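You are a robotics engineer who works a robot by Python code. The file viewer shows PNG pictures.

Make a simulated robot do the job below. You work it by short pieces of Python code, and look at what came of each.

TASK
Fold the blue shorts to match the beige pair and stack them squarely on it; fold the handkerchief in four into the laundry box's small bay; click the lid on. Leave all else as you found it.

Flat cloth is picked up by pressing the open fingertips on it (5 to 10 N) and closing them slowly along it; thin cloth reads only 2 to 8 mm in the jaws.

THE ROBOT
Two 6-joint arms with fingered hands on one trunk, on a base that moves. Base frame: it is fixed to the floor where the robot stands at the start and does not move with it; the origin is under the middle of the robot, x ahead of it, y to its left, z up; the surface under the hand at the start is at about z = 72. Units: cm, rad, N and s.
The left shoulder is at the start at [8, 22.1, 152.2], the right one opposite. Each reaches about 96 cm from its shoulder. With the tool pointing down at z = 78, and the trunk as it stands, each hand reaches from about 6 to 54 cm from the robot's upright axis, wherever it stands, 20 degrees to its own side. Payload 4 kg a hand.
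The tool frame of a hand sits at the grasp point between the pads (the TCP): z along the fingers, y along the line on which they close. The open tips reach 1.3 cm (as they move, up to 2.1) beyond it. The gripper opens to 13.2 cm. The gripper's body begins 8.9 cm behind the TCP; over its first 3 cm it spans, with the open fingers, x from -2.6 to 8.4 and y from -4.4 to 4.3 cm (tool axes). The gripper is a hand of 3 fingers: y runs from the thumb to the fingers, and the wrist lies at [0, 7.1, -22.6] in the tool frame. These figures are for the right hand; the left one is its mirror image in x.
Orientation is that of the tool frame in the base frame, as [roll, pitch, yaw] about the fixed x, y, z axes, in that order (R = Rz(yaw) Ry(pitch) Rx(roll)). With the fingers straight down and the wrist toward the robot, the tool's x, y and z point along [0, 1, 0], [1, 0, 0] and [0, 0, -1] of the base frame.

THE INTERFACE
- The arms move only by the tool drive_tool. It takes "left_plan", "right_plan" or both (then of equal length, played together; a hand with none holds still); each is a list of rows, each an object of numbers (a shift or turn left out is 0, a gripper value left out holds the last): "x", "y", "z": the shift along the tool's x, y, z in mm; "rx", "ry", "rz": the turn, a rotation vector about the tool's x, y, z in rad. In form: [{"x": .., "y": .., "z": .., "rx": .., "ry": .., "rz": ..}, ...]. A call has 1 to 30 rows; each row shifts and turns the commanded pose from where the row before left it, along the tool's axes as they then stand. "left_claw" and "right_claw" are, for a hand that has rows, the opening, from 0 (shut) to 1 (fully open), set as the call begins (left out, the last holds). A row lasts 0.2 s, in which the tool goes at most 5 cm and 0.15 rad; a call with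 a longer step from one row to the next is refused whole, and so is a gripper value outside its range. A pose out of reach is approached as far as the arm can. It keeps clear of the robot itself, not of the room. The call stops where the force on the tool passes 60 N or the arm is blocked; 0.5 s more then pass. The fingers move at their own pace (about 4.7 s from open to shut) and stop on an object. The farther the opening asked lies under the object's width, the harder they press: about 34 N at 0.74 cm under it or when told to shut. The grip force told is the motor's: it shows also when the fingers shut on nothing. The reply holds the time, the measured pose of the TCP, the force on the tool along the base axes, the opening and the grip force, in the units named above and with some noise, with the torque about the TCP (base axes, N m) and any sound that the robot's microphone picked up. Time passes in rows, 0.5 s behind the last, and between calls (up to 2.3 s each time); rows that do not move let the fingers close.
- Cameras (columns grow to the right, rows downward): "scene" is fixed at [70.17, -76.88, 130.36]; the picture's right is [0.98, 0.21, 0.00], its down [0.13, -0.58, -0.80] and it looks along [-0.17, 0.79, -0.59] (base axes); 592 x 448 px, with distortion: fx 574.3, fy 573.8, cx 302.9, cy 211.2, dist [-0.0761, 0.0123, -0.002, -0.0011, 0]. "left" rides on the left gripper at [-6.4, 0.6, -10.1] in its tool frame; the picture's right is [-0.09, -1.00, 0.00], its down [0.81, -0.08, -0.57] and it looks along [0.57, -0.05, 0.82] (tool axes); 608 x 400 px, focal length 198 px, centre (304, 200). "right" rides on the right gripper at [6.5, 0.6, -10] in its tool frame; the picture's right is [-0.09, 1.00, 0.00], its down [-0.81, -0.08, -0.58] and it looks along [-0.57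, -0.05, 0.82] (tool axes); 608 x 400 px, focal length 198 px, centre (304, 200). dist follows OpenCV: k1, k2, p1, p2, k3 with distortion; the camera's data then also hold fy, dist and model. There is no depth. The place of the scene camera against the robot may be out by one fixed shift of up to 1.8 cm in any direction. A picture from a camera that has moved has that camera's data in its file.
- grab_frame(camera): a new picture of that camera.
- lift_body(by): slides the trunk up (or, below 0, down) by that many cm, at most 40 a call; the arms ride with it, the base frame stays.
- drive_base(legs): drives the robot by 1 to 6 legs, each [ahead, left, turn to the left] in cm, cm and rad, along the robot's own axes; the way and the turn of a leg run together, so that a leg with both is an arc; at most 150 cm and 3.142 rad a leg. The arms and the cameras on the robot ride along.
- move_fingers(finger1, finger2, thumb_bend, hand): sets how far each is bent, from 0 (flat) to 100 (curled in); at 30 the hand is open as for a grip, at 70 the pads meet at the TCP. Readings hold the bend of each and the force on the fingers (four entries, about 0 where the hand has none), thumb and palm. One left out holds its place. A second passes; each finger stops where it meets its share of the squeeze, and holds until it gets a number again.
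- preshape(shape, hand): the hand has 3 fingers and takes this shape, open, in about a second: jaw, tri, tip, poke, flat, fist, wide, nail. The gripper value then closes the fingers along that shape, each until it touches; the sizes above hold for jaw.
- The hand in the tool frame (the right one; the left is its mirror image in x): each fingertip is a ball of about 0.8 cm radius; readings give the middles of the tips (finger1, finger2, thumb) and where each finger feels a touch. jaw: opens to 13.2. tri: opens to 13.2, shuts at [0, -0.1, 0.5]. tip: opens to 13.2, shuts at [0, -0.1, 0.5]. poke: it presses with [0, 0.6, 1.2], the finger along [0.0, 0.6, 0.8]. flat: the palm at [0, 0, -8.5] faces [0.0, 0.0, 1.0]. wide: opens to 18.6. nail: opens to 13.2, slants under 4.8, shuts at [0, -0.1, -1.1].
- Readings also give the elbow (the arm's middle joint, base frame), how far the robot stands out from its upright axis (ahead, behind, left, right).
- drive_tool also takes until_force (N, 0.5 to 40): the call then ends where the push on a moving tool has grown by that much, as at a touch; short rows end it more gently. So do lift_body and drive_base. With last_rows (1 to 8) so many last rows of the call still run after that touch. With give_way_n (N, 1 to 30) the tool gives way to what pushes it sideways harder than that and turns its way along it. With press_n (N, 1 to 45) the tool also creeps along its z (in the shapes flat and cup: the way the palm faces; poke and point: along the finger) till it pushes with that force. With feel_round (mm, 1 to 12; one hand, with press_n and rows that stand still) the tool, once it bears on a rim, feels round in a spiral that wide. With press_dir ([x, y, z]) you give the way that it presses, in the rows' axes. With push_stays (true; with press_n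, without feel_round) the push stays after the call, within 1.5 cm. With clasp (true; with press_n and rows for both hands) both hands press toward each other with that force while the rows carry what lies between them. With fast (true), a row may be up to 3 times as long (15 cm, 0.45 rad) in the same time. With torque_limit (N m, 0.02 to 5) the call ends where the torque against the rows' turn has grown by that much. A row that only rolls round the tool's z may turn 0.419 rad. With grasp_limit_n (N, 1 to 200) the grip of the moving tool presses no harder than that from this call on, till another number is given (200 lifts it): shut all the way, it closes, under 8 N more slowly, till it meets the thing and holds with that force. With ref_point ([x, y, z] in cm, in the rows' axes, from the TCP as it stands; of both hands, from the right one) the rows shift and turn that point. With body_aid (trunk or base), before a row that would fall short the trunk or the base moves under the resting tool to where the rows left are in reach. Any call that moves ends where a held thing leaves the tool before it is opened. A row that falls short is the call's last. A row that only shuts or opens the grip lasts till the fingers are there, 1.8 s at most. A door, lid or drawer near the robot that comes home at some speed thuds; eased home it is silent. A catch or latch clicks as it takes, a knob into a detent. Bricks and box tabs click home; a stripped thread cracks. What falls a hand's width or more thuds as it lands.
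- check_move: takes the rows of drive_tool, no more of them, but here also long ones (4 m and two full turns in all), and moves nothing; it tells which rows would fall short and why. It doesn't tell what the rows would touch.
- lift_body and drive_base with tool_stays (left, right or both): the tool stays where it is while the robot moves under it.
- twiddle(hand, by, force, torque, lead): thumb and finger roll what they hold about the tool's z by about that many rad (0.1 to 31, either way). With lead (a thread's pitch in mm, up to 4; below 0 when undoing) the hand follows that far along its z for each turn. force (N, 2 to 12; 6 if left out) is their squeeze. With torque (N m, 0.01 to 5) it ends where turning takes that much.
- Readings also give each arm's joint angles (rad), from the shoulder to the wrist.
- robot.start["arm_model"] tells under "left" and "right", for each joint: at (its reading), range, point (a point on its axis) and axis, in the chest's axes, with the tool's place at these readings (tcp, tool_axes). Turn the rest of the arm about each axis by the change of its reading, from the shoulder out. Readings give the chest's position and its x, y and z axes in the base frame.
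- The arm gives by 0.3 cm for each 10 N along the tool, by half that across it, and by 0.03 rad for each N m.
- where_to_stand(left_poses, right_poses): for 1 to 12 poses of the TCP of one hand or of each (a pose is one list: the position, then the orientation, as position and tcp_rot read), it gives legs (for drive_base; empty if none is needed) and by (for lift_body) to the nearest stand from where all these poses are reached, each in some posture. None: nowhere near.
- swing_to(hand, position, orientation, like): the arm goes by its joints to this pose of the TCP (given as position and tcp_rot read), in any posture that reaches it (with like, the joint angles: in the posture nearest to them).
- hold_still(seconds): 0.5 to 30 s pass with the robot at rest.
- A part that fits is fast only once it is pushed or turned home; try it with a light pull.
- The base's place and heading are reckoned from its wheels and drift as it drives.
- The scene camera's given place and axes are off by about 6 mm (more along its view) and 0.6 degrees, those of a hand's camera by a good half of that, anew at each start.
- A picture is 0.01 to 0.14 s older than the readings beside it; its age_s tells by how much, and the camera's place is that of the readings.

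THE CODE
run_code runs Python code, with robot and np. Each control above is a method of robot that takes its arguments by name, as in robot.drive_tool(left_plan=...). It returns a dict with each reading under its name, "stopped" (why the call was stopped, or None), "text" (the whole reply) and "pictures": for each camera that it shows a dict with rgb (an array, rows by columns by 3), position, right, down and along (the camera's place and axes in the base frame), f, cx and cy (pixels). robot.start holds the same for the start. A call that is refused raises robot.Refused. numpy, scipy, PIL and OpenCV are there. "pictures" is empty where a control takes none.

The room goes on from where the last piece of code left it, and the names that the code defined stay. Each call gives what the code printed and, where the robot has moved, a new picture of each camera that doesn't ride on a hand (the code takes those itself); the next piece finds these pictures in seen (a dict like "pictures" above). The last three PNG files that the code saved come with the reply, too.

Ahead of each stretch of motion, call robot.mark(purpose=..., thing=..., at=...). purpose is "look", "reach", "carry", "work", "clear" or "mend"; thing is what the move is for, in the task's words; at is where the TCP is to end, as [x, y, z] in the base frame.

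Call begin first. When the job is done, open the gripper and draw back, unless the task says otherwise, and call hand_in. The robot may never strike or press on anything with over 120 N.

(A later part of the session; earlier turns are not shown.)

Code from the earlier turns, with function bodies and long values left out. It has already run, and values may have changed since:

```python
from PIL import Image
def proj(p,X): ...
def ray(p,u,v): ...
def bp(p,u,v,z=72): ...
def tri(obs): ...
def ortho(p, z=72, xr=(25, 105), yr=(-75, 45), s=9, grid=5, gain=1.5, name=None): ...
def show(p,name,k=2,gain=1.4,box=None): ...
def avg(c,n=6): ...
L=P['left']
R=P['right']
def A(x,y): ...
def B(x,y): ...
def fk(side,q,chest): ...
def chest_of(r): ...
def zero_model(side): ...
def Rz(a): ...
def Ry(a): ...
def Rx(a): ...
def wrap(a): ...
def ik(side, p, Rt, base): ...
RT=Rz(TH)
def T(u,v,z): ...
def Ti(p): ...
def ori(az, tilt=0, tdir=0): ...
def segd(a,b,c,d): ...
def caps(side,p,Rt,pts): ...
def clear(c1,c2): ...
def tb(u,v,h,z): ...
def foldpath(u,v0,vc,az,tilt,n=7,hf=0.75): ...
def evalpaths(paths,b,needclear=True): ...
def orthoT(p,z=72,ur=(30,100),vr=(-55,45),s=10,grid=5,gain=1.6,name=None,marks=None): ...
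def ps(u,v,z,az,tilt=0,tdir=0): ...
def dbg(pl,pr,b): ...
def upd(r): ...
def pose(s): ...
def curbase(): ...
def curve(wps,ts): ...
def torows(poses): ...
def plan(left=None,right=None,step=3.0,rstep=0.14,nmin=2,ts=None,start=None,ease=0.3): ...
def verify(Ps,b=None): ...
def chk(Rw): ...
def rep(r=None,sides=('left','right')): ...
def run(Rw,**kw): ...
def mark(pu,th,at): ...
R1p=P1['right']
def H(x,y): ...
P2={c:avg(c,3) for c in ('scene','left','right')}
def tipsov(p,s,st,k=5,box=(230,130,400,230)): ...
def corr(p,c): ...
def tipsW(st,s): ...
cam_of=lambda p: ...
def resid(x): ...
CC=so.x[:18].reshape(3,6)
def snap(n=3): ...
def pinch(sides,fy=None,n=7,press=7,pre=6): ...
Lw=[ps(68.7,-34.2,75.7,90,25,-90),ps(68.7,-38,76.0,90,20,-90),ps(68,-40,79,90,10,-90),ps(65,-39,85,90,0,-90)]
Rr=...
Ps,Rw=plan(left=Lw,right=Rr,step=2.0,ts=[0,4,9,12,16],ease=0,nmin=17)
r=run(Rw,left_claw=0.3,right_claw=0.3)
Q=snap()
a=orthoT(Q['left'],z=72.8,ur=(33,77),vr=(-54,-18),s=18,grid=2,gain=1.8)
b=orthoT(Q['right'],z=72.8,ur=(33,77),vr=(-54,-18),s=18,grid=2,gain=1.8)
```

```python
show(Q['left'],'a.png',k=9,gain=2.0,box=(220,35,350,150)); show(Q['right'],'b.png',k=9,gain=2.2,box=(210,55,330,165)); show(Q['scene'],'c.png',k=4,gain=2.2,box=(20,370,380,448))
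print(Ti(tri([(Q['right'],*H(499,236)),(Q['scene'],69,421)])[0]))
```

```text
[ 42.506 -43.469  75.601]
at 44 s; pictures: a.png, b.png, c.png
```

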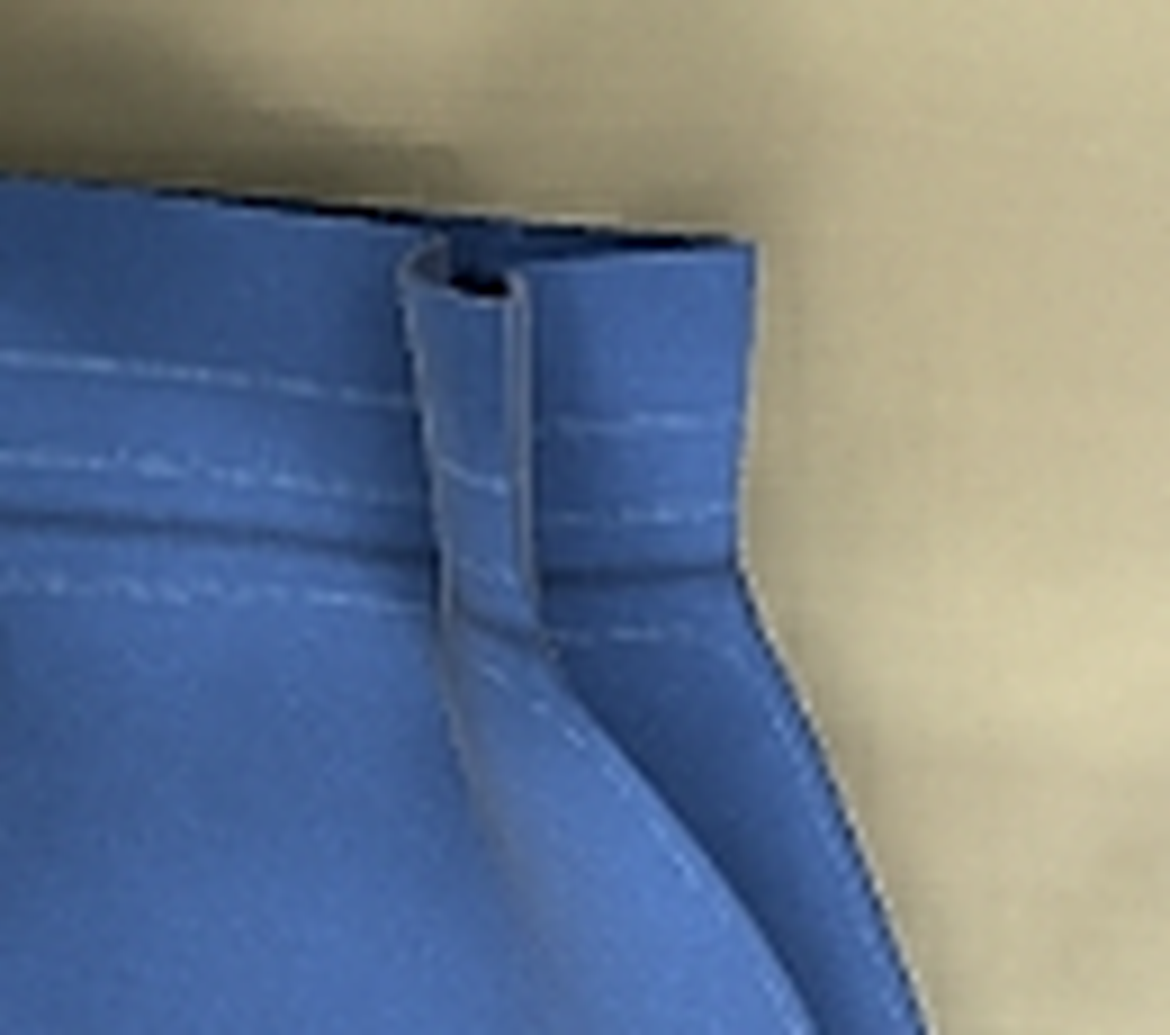

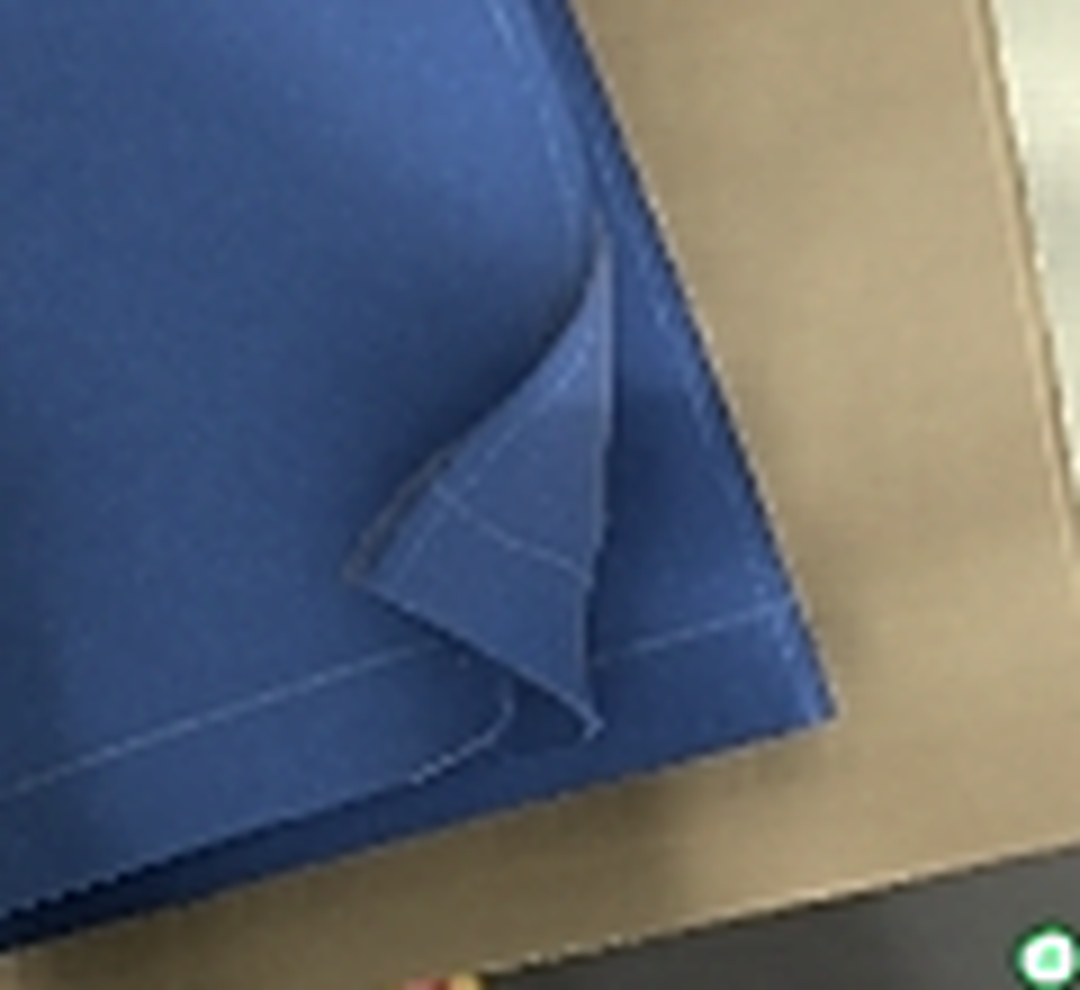

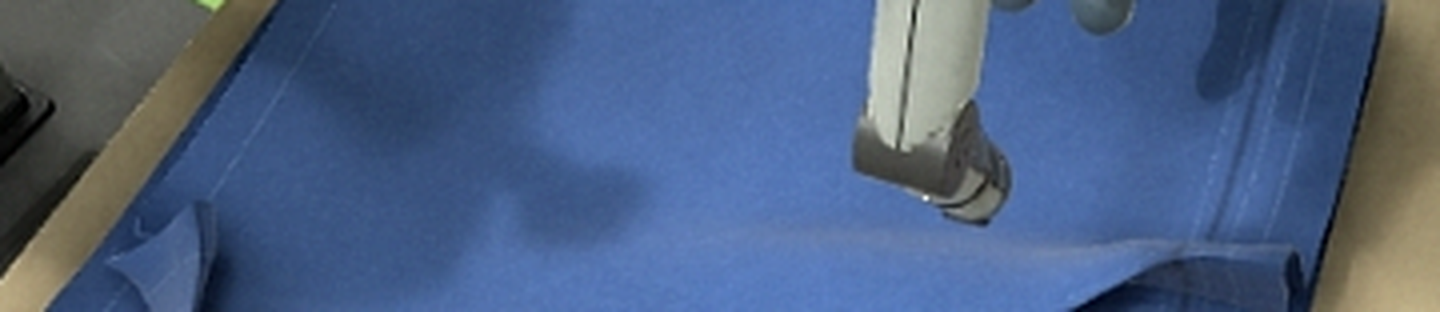

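```python
b=list(curbase()); b[3]+=9; b=tuple(b)
Lw=[ps(66.5,-36,83,90),ps(68,-33,81,90),ps(69,-31,78.5,90),ps(69.3,-30.3,74.6,90)]
Rr=[ps(41,-46,83,-50,18,180),ps(43,-43,81,0,22,180),ps(44.1,-40.2,78.5,42,8,180),ps(44.3,-39.6,74.6,59)]
Ps,Rw=plan(left=Lw,right=Rr,step=3.0); verify(Ps,b)
dbg([Lw[-1],ps(69.3,-34.8,73.8,90)],[Rr[-1],ps(42,-43.5,73.8,59)],b)
```

```text
rows 23 margin {'left': (0.26, 23, [-0.1, 0.67, 0.0, 0.62, 0.73, -1.2, 1.56]), 'right': (-0.23, 19, [-0.55, 0.12, 0.0, 1.61, -0.26, -2.24, -0.31])} clear 5.1
0 l [-0.1   0.67  0.62  0.73 -1.2   1.56] m0.26 E[ 38. -16. 110.] r [-0.59  0.21  1.34 -0.43 -2.12 -0.7 ] m-0.11 E[ 17. -48. 102.] cl 5.1
1 l out r [-0.53  0.11  1.45 -0.46 -2.1  -0.77] m-0.09 E[ 14. -50. 101.]
at 44 s; pictures: none, as the robot has not moved
```

```python
Lw=[ps(67.5,-33.5,81.5,90),ps(69.1,-30.5,77.5,90),ps(69.3,-30.3,74.4,90)]
Rr=[ps(42.5,-42.5,82,-110),ps(44.2,-39.8,78,-119,3,59),ps(44.3,-39.6,74.4,-121,4,59)]
Ps,Rw=plan(left=Lw,right=Rr,step=2.5); verify(Ps)
dbg([Lw[-1],ps(69.3,-34.8,73.8,90)],[Rr[-1],ps(42,-43.5,73.8,-121)],curbase())
mark('mend','blue shorts',Rr[-1][0])
r=run(Rw,left_claw=0.06,right_claw=0.06); rep(r)
r=upd(robot.drive_tool(left_plan=[{}]*6,right_plan=[{}]*6,press_n=4)); rep(r)
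Q=snap(); show(Q['right'],'a.png',gain=2); show(Q['left'],'b.png',gain=2)
```

```text
rows 9 margin {'left': (0.4, 2, [-0.22, 0.56, 0.0, 1.35, 0.65, -1.61, 2.05]), 'right': (0.06, 0, [0.01, -0.1, 0.0, 2.26, 0.87, -1.95, 2.02])} clear 13.0
0 l [-0.1   0.58  1.04  0.68 -1.45  1.78] m0.55 E[ 36. -15.  99.] r [-0.39 -0.05  1.92  0.43 -1.41  2.4 ] m0.60 E[  9. -53.  91.] cl 13.6
1 l [-0.17  0.62  0.94  0.67 -1.37  1.81] m0.58 E[ 37. -17. 100.] r [-0.26 -0.16  2.    0.54 -1.39  2.26] m0.56 E[  5. -54.  91.] cl 16.3
t 46.2 stopped: None []
left [ 69.33 -30.2   74.39] w 0.78 g 0.0 F [-0.5, -0.6, 0.2] tips [[70.5, -29.0, 73.9], [68.1, -29.0, 73.9], [69.3, -31.5, 74.0]] q [-0.098, 0.567, 0.0, 1.065, 0.677, -1.464, 1.789]
right [ 44.25 -39.55  74.36] w 0.75 g 0.0 F [0.6, -0.4, 0.7] tips [[44.7, -41.2, 74.0], [42.6, -39.8, 73.9], [44.9, -38.5, 73.9]] q [-0.398, -0.052, 0.0, 1.93, 0.429, -1.412, 2.395]
base [  2.3 -30.3 128.4] -8.0
t 47.7 stopped: None []
left [ 69.31 -30.23  73.96] w 0.75 g 0.1 F [0.2, -0.3, 4.3] tips [[70.5, -29.1, 73.4], [68.1, -29.1, 73.5], [69.3, -31.5, 73.6]] q [-0.098, 0.569, 0.0, 1.047, 0.679, -1.452, 1.78]
right [ 44.21 -39.63  73.98] w 0.78 g 0.0 F [1.0, 0.6, 2.6] tips [[44.6, -41.3, 73.6], [42.6, -39.9, 73.6], [44.8, -38.6, 73.5]] q [-0.394, -0.056, 0.0, 1.922, 0.431, -1.401, 2.388]
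base [  2.2 -30.3 128.4] -8.0
at 48 s; pictures: scene, a.png, b.png
```

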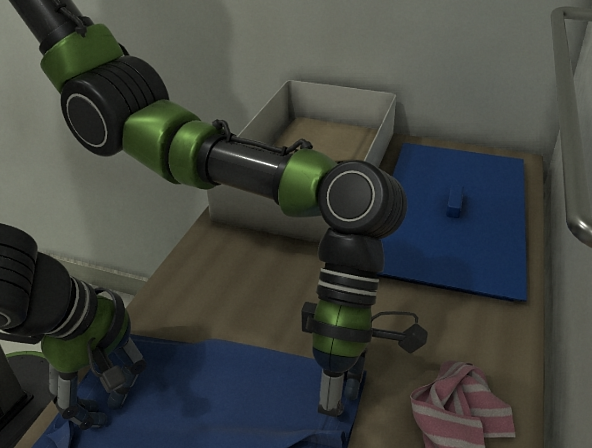

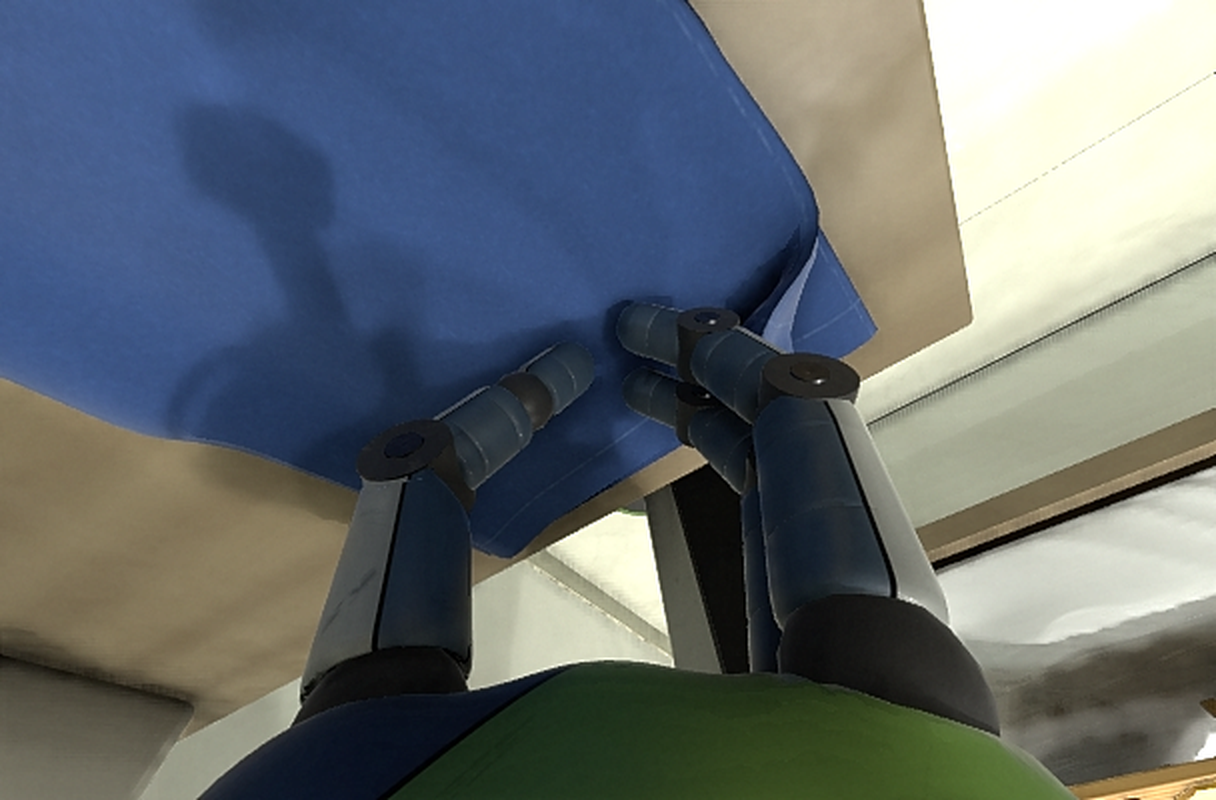

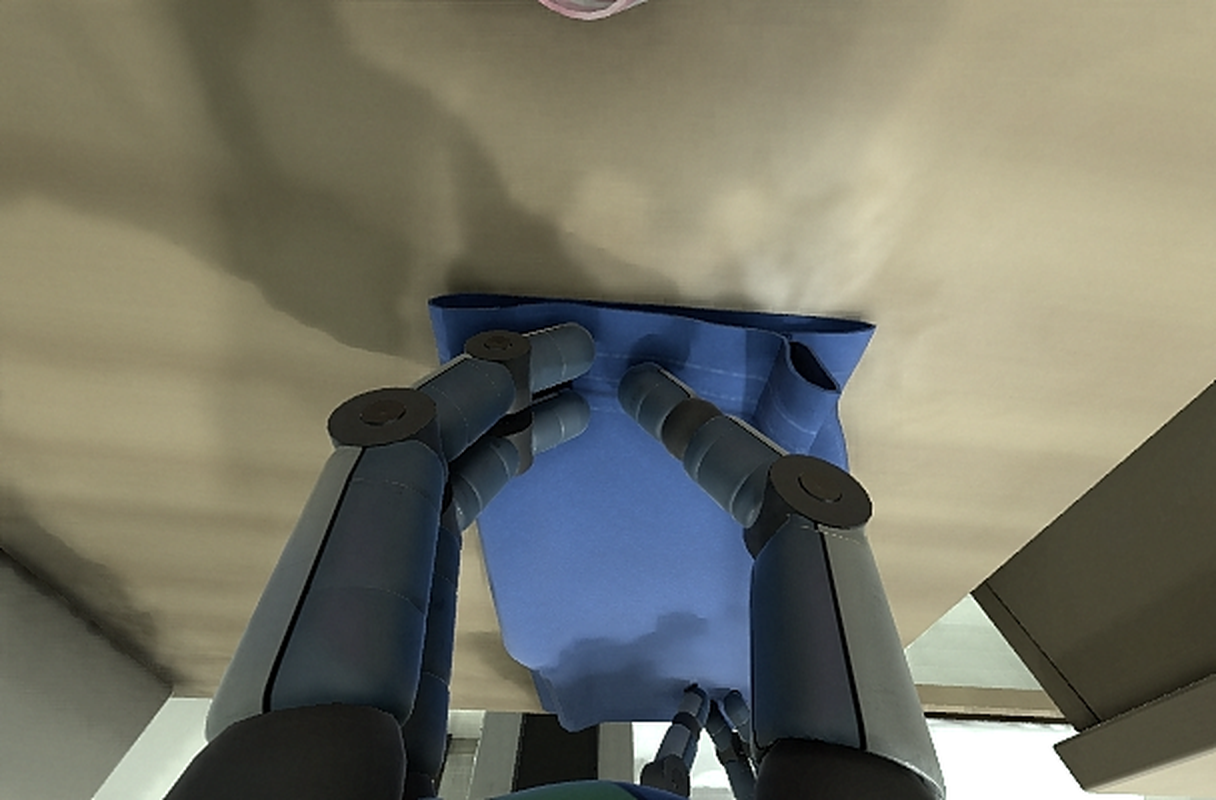

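```python
pL,RL=pose('left');pR,RR=pose('right'); N=15
PL=[(pL+RT@np.array([0,-4.35*i/N,0]),RL) for i in range(N+1)]
d=RT@np.array([np.cos(np.radians(-121)),np.sin(np.radians(-121)),0])
PR=[(pR,RR)]+[(pR+d*4.35*i/N+[0,0,0.12*i/N],ori(-121,4-2.2*i/N,59)) for i in range(1,N+1)]
mark('mend','blue shorts',PR[-1][0])
r=upd(robot.drive_tool(left_plan=torows(PL)+[{}],right_plan=torows(PR)+[{}],left_claw=0.72,right_claw=0.72,press_n=4)); rep(r)
Q=snap(); show(Q['right'],'a.png',gain=2); show(Q['left'],'b.png',gain=2)
```

```text
t 51.5 stopped: None []
left [ 69.26 -34.61  73.72] w 9.55 g 0.0 F [-0.3, 1.6, 3.6] tips [[70.5, -29.1, 73.2], [68.1, -29.1, 73.1], [69.2, -40.3, 73.3]] q [-0.168, 0.613, 0.0, 0.965, 0.679, -1.379, 1.808]
right [ 41.99 -43.3   73.78] w 9.6 g 0.1 F [2.9, 0.0, 2.7] tips [[40.1, -48.7, 73.3], [38.1, -47.5, 73.4], [44.9, -38.4, 73.2]] q [-0.281, -0.154, 0.0, 2.004, 0.508, -1.405, 2.286]
base [  2.2 -30.3 128.4] -8.0
at 52 s; pictures: scene, a.png, b.png
```

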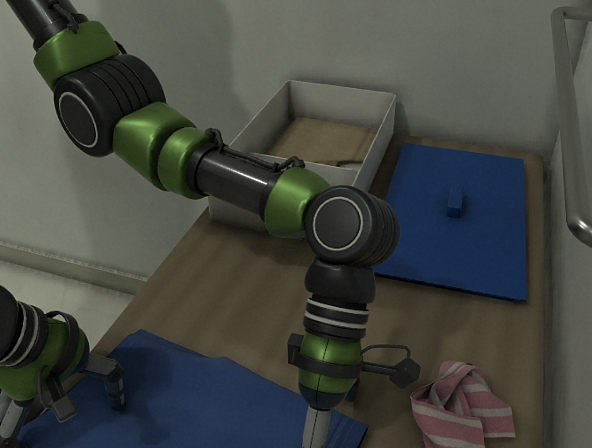

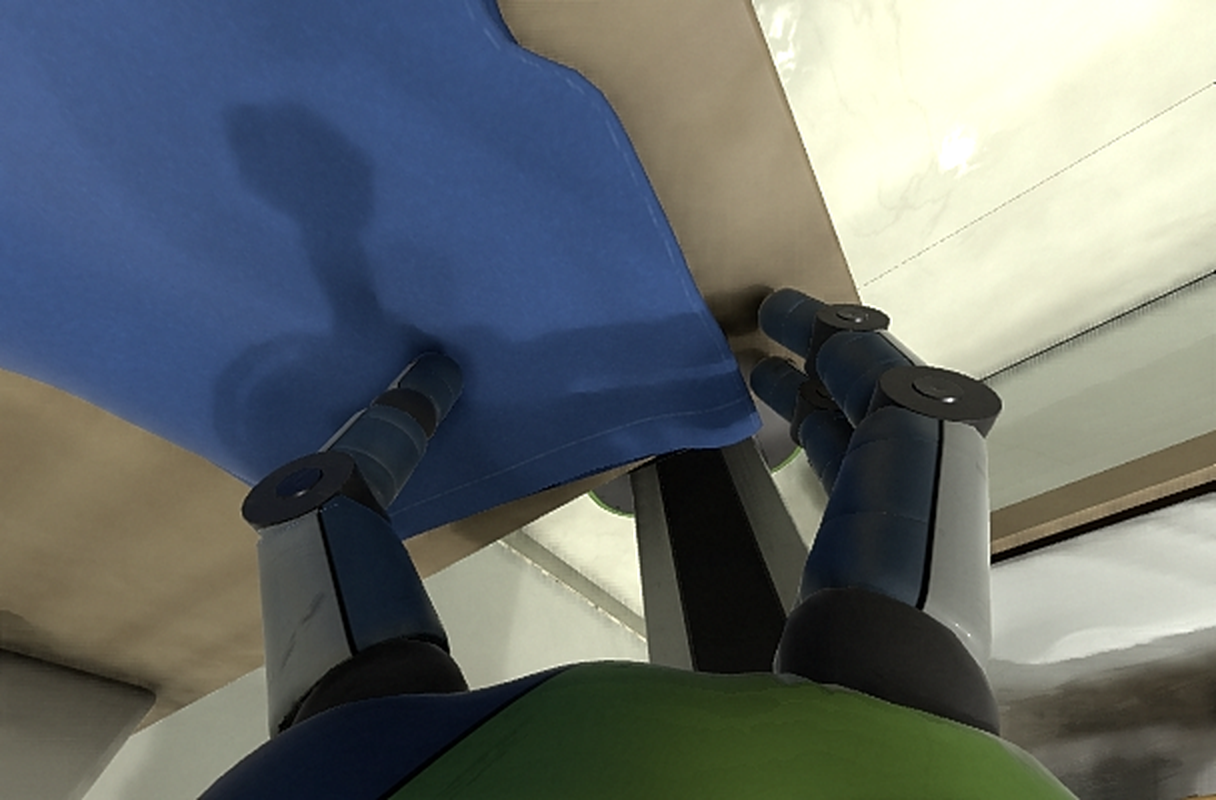

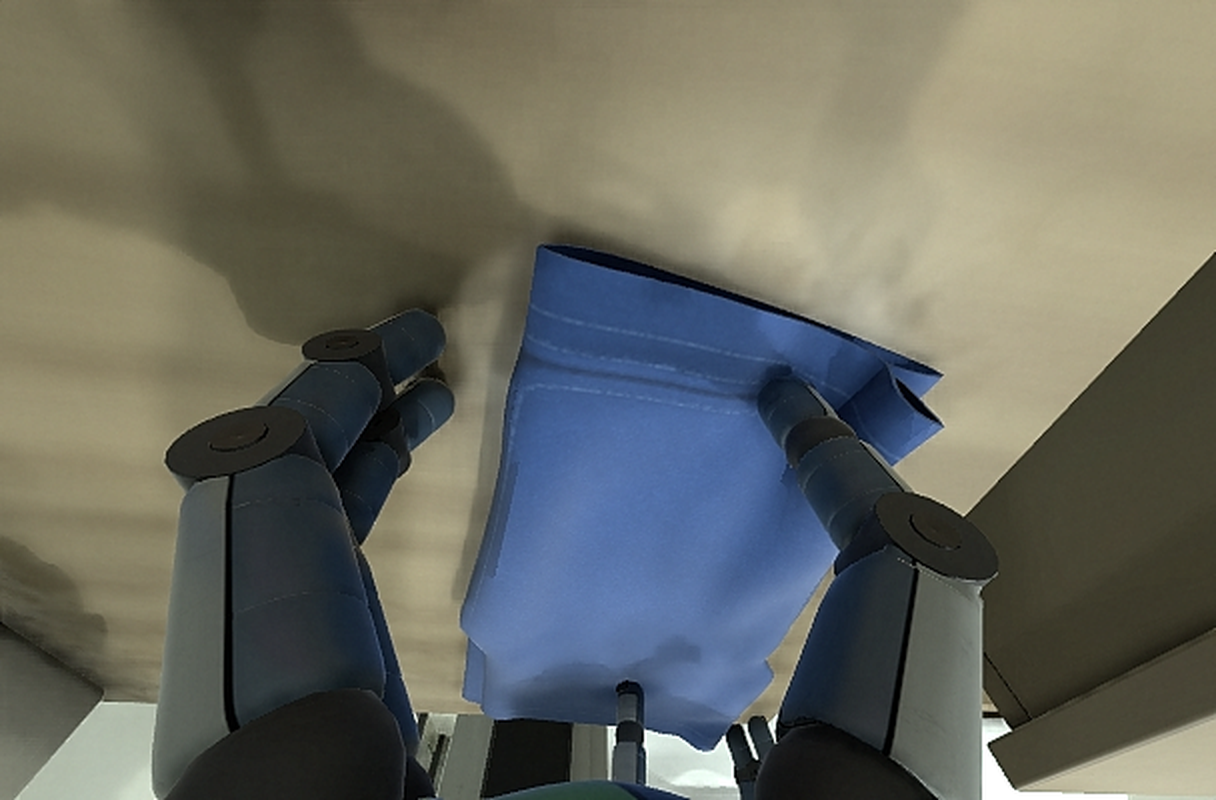

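```python
for z in (72.8,73.5,74.2,75):
    print(z,[np.round(Ti(bp(Q['left'],*H(*uv),z)),1) for uv in [(888,365),(838,410),(943,425),(893,463),(942,375),(540,247)]])
show(Q['left'],'a.png',k=9,gain=2.0,box=(370,150,490,260))
a=orthoT(Q['left'],z=72.8,ur=(33,77),vr=(-54,-18),s=18,grid=2,gain=1.8);b=orthoT(Q['scene'],z=72.8,ur=(33,77),vr=(-54,-18),s=18,grid=2,gain=1.8)
Image.fromarray(np.hstack([a,b])).save('c.png')
```

```text
72.8 [array([ 70.5, -43.4,  72.8]), array([ 68.7, -42.6,  72.8]), array([ 68.3, -46.5,  72.8]), array([ 66.4, -45.7,  72.8]), array([ 70.3, -45.4,  72.8]), array([ 73.1, -32.6,  72.8])]
73.5 [array([ 70.8, -42.8,  73.5]), array([ 69.1, -42. ,  73.5]), array([ 68.8, -45.7,  73.5]), array([ 67. , -44.9,  73.5]), array([ 70.6, -44.6,  73.5]), array([ 73.3, -32.7,  73.5])]
74.2 [array([ 71.2, -42.2,  74.2]), array([ 69.6, -41.5,  74.2]), array([ 69.3, -44.9,  74.2]), array([ 67.6, -44.2,  74.2]), array([ 71. , -43.9,  74.2]), array([ 73.5, -32.8,  74.2])]
75 [array([ 71.5, -41.6,  75. ]), array([ 70.1, -40.9,  75. ]), array([ 69.8, -44. ,  75. ]), array([ 68.3, -43.3,  75. ]), array([ 71.4, -43.1,  75. ]), array([ 73.7, -32.9,  75. ])]
at 52 s; pictures: a.png, c.png
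```

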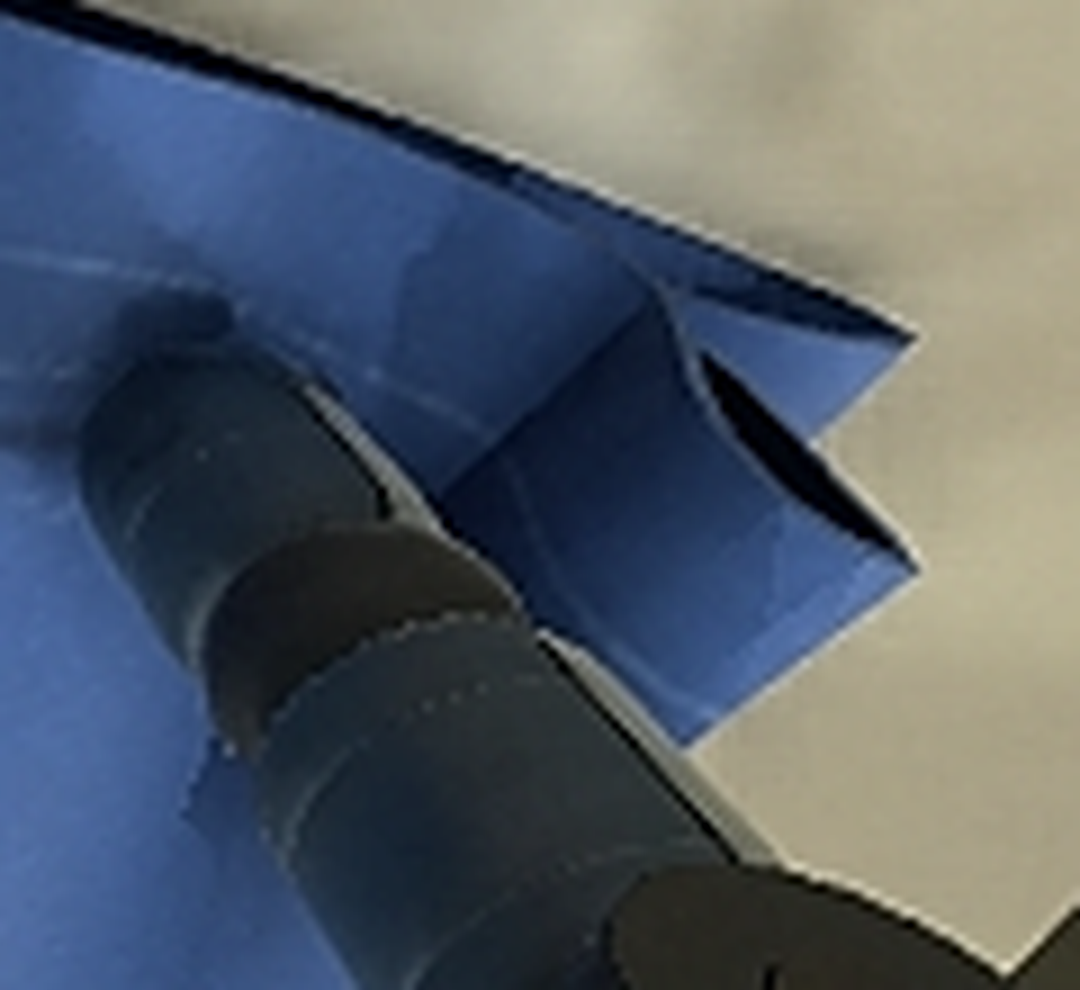

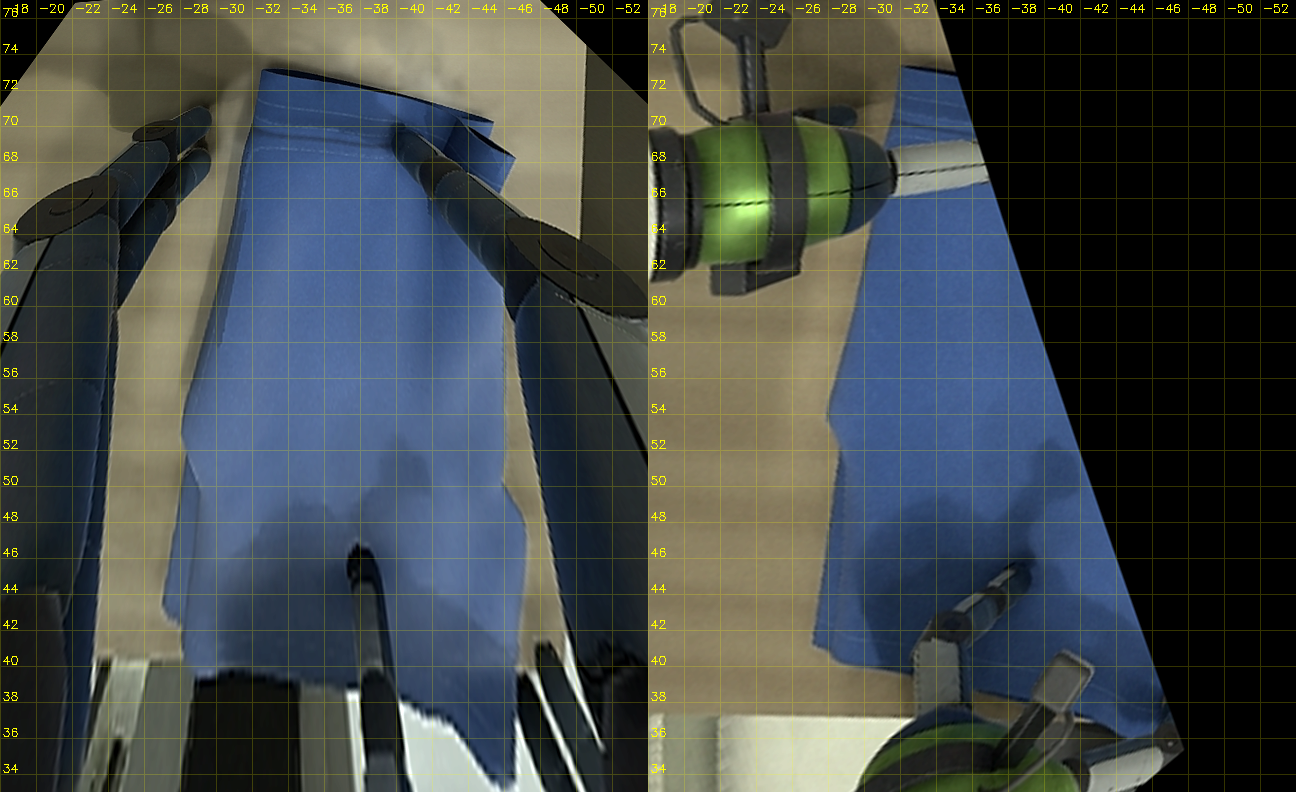

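```python
Lw=[ps(69.4,-35.2,76.0,90),ps(69.6,-37.0,76.7,90),ps(69.5,-38.1,75.7,90),ps(69.4,-38.6,74.2,90)]
Ps,Rw=plan(left=Lw,step=1.2,ease=0.2); verify(Ps)
mark('mend','blue shorts',Lw[-1][0])
r=run(Rw)
r=upd(robot.drive_tool(left_plan=[{}]*5,press_n=5)); rep(r)
Q=snap(1); show(Q['left'],'b.png',gain=2)
Lw=[ps(69.3,-38.5,78,90),ps(64,-33,85,115)]
Rr=[ps(42,-43.3,78,-121),ps(45,-47,83,-100,5,180)]
Ps,Rw=plan(left=Lw,right=Rr,step=3); verify(Ps)
mark('clear','blue shorts',Lw[-1][0])
r=run(Rw,left_claw=0.4,right_claw=0.4); rep(r)
Q=snap(); show(Q['left'],'a.png',gain=2)
a=orthoT(Q['left'],z=72.8,ur=(33,77),vr=(-54,-18),s=18,grid=2,gain=1.8);b=orthoT(Q['right'],z=72.8,ur=(33,77),vr=(-54,-18),s=18,grid=2,gain=1.8)
Image.fromarray(np.hstack([a,b])).save('c.png')
```

```text
rows 8 margin {'left': (0.49, 8, [-0.23, 0.68, 0.0, 0.85, 0.67, -1.3, 1.84])} clear 14.3
t 55.1 stopped: None []
left [ 69.42 -38.56  73.9 ] w 9.43 g 0.1 F [0.0, 1.1, 4.8] tips [[70.7, -33.0, 73.4], [68.2, -33.1, 73.4], [69.4, -44.3, 73.4]] q [-0.232, 0.675, 0.0, 0.862, 0.663, -1.307, 1.847]
right [ 41.96 -43.33  73.79] w 9.57 g 0.0 F [1.9, -0.4, 3.1] tips [[40.1, -48.7, 73.3], [38.1, -47.5, 73.4], [44.8, -38.5, 73.2]] q [-0.281, -0.155, 0.0, 2.005, 0.508, -1.405, 2.286]
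base [  2.2 -30.3 128.4] -8.0
rows 6 margin {'left': (0.47, 0, [-0.23, 0.69, 0.0, 0.83, 0.67, -1.3, 1.84]), 'right': (0.19, 6, [-0.12, 0.0, 0.0, 2.11, 0.72, -1.82, 1.98])} clear 12.9
t 56.9 stopped: None []
left [ 63.87 -32.96  84.78] w 5.22 g 0.2 F [0.7, -0.5, -0.4] tips [[63.6, -29.5, 84.2], [61.3, -30.4, 84.3], [65.4, -36.2, 84.4]] q [-0.199, 0.403, 0.0, 1.634, 0.482, -1.504, 2.449]
right [ 45.06 -47.01  82.89] w 5.25 g 0.1 F [1.1, 0.2, -0.2] tips [[45.7, -50.5, 82.4], [43.3, -50.2, 82.2], [45.8, -43.6, 82.5]] q [-0.122, 0.0, 0.0, 2.115, 0.717, -1.827, 1.984]
base [  2.3 -30.3 128.4] -8.0
at 57 s; pictures: scene, b.png, a.png, c.png
```

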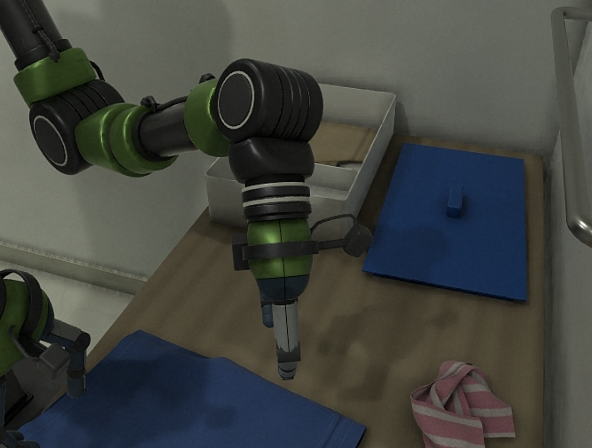

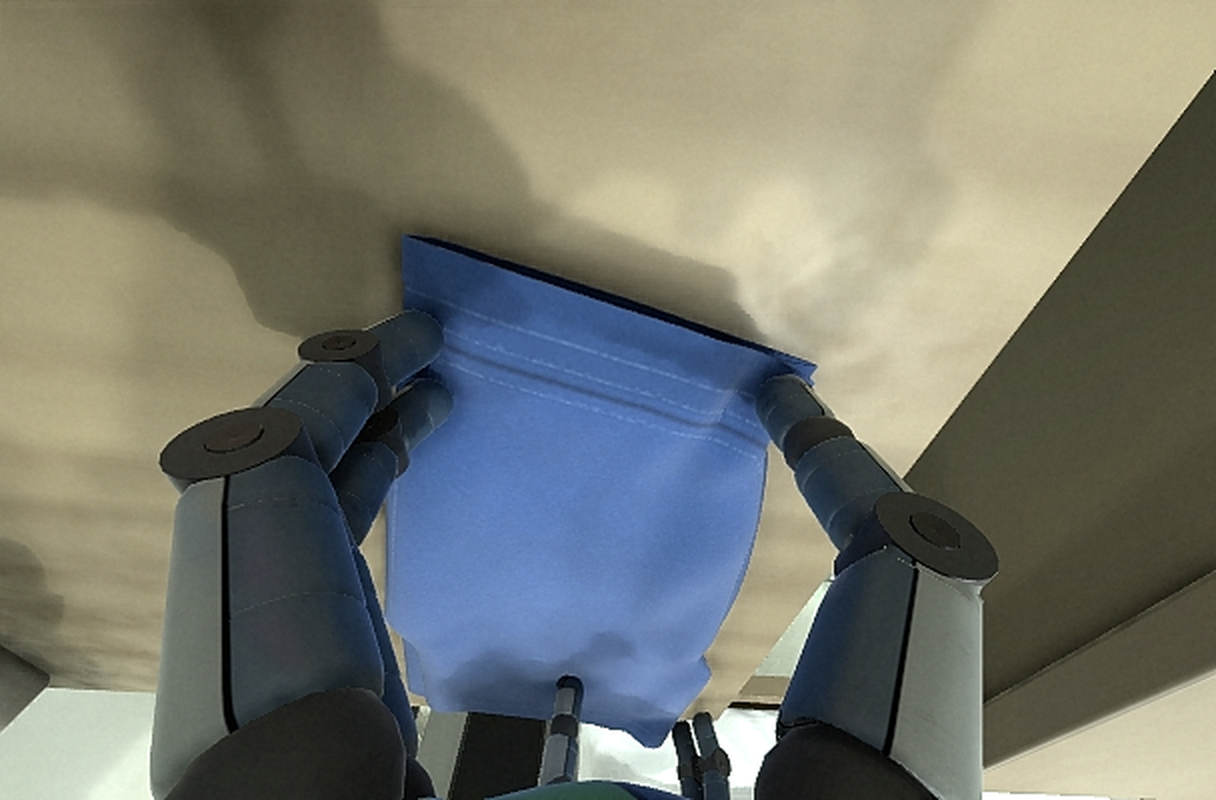

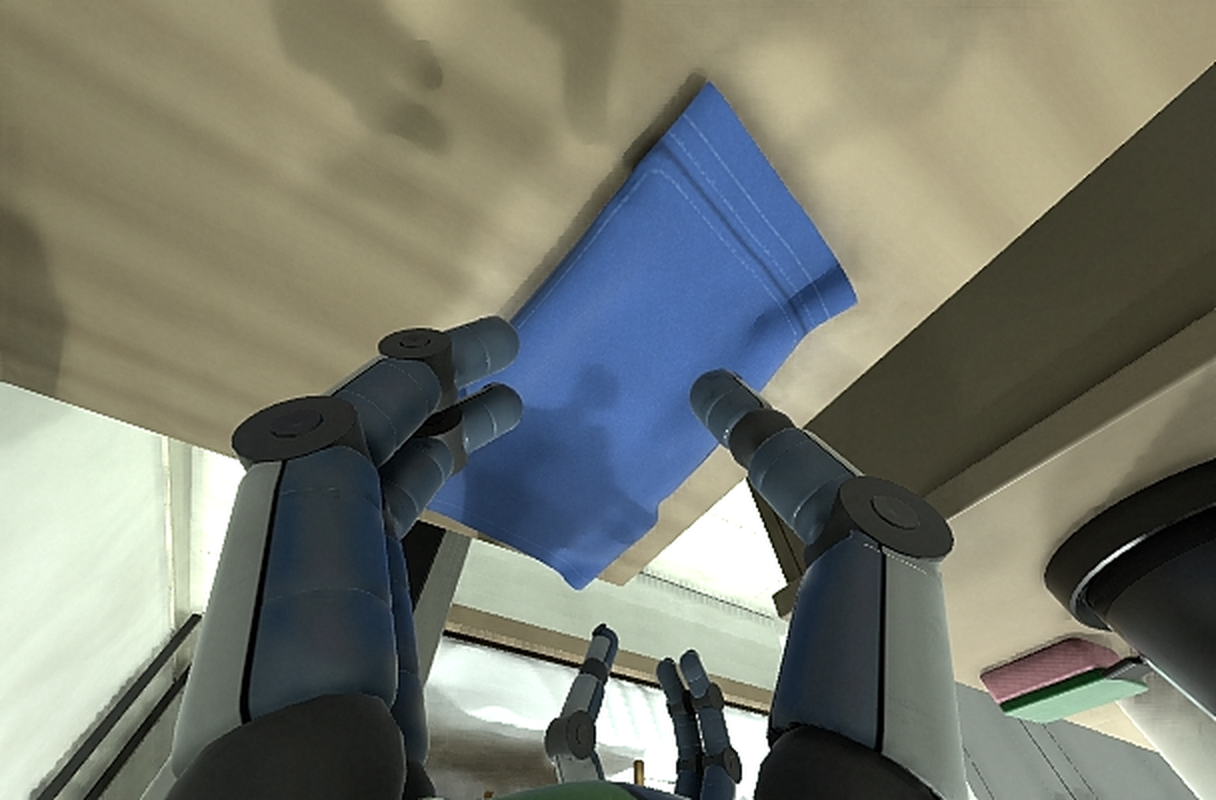

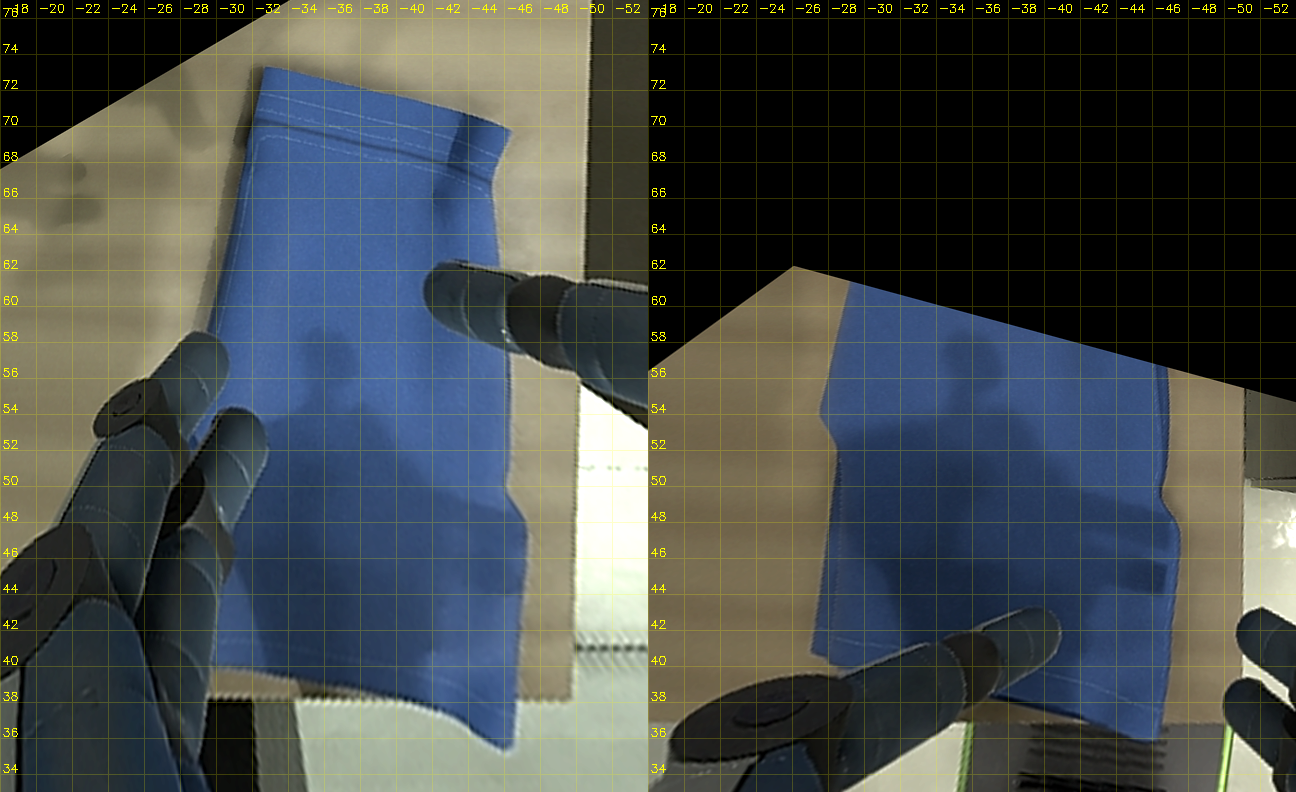

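```python
ang=-14.3; e_=np.array([np.cos(np.radians(ang)),np.sin(np.radians(ang))]); n_=np.array([-e_[1],e_[0]])
gl=59.65*e_-17.3*n_; gr=59.65*e_-29.8*n_; print(gl,gr)
p2l=[ps(*gl,73.9,180+ang),ps(*gl,85,180+ang),ps(gl[0]+4,gl[1]+4,104,172,10,180)]
p2r=[ps(*gr,73.9,180+ang),ps(*gr,85,180+ang),ps(gr[0]+5.3,gr[1]+3.7,104,172,10,180)]
p3l=[ps(58,32.4,104,180,10,180),ps(58,32.4,91,180,15,180),ps(50,32.4,83,180,5,180),ps(44,32.4,76,180,15,0)]
p3r=[ps(58,19.9,104,180,10,180),ps(58,19.9,91,180,15,180),ps(50,19.9,83,180,5,180),ps(44,19.9,76,180,15,0)]
for bz in (138,142,146):
  for bv in (-48,-52,-56): print(bz,bv,evalpaths({'left':p2l,'right':p2r},tb(2.3,bv,-8,bz)))
  print([(bv,bh,evalpaths({'left':p3l,'right':p3r},tb(2.3,bv,bh,bz))) for bv in (-8,-3,2) for bh in (-8,0,8)])
dbg(p2l,p2r,tb(2.3,-52,-8,142));dbg(p3l,p3r,tb(2.3,-3,0,142))
# left wall from the foot of the skirting in the scene picture
print([np.round(Ti(bp(Q['scene'],*q,0)),1) for q in [(3,268),(130,295)]])
# cabinet top edge
print(tri([(Q['left'],*H(924,497)),(corr(R,CC[1]),*H(706,580))]))
```

```text
[ 53.529 -31.497] [ 50.441 -43.61 ]
138 -48 None
138 -52 (-0.5, 0.06, 100)
138 -56 (-0.5, 0.13, 100)
[(-8, -8, None), (-8, 0, (-0.5, 0.17, 100)), (-8, 8, (-0.5, 0.15, 101)), (-3, -8, (-0.5, 0.13, 100)), (-3, 0, (-0.5, 0.09, 100)), (-3, 8, (-0.5, 0.07, 100)), (2, -8, (-0.5, 0.04, 100)), (2, 0, (-0.5, 0.01, 100)), (2, 8, None)]
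142 -48 None
142 -52 (-0.5, 0.08, 104)
142 -56 (-0.5, 0.17, 104)
[(-8, -8, None), (-8, 0, None), (-8, 8, (-0.5, 0.16, 105)), (-3, -8, None), (-3, 0, (-0.5, 0.12, 104)), (-3, 8, (-0.5, 0.1, 104)), (2, -8, (-0.5, 0.07, 104)), (2, 0, (-0.5, 0.03, 104)), (2, 8, (-0.5, 0.0, 104))]
146 -48 (-0.5, 0.01, 108)
146 -52 (-0.5, 0.11, 108)
146 -56 None
[(-8, -8, None), (-8, 0, None), (-8, 8, None), (-3, -8, None), (-3, 0, None), (-3, 8, (-0.5, 0.12, 108)), (2, -8, (-0.5, 0.08, 108)), (2, 0, (-0.5, 0.05, 108)), (2, 8, (-0.5, 0.02, 108))]
0 l [ 0.18 -0.1   1.54  0.26 -0.79  2.73] m0.27 E[ 13. -31. 104.] r [-0.87  0.37  0.95 -0.69 -1.01 -1.88] m0.59 E[ 20. -63. 108.] cl -0.5
1 l [ 0.18 -0.12  1.89  0.21 -1.11  2.82] m0.18 E[ 12. -31. 104.] r [-0.87  0.31  1.37 -0.59 -1.3  -2.11] m0.71 E[ 18. -65. 107.] cl -0.5
2 l [ 0.28  0.06  2.24  0.2  -1.45  2.92] m0.08 E[ 19. -30. 105.] r [-0.9   0.49  1.61 -0.63 -1.48 -2.38] m0.53 E[ 22. -60. 111.] cl -0.5
0 l [ 0.34  0.19  2.08  0.26 -1.43  2.88] m0.12 E[ 20.  23. 106.] r [-0.88  0.65  1.35 -0.64 -1.39 -2.34] m0.62 E[ 26.  -5. 114.] cl -0.5
1 l [ 0.36  0.    1.86  0.36 -0.97  2.72] m0.28 E[ 14.  21. 105.] r [-0.9   0.55  1.1  -0.81 -1.09 -2.06] m0.74 E[ 24.  -7. 112.] cl -0.5
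2 l [ 0.4  -0.12  1.81  0.34 -0.98  2.65] m0.35 E[  9.  19. 104.] r [-0.97  0.48  1.03 -0.71 -1.11 -1.98] m0.67 E[ 22.  -8. 111.] cl -0.5
3 l [ 0.38 -0.06  1.6   0.17 -1.14  2.72] m0.28 E[ 11.  20. 104.] r [-0.94  0.59  0.68 -0.41 -1.04 -2.04] m0.32 E[ 24.  -6. 113.] cl -0.5
[array([-64.2,  35.7,   0. ]), array([-15.3,  38.3,   0. ])]
(array([ 46.811, -92.864,  58.667]), [array([1.9, 2. ]), array([-0. , -2.2])])
at 57 s; pictures: none, as the robot has not moved
```

```python
R2=corr(P2['right'],CC[1]); R1c=corr(R1p,CC[1]); Lc=corr(L,CC[0]); Sc=Q['scene']
ims=[orthoT(p,z=0,ur=(-60,30),vr=(25,65),s=7,grid=5,gain=1.5) for p in (R2,R1c,Lc,Sc,Q['left'])]
Image.fromarray(np.hstack(ims)).save('a.png')
show(Sc,'b.png',k=6,gain=2.2,box=(380,100,592,200))
orthoT(Sc,z=72,ur=(55,105),vr=(20,55),s=18,grid=2,gain=2.2,name='c.png');
```

```text
at 57 s; pictures: a.png, b.png, c.png
```

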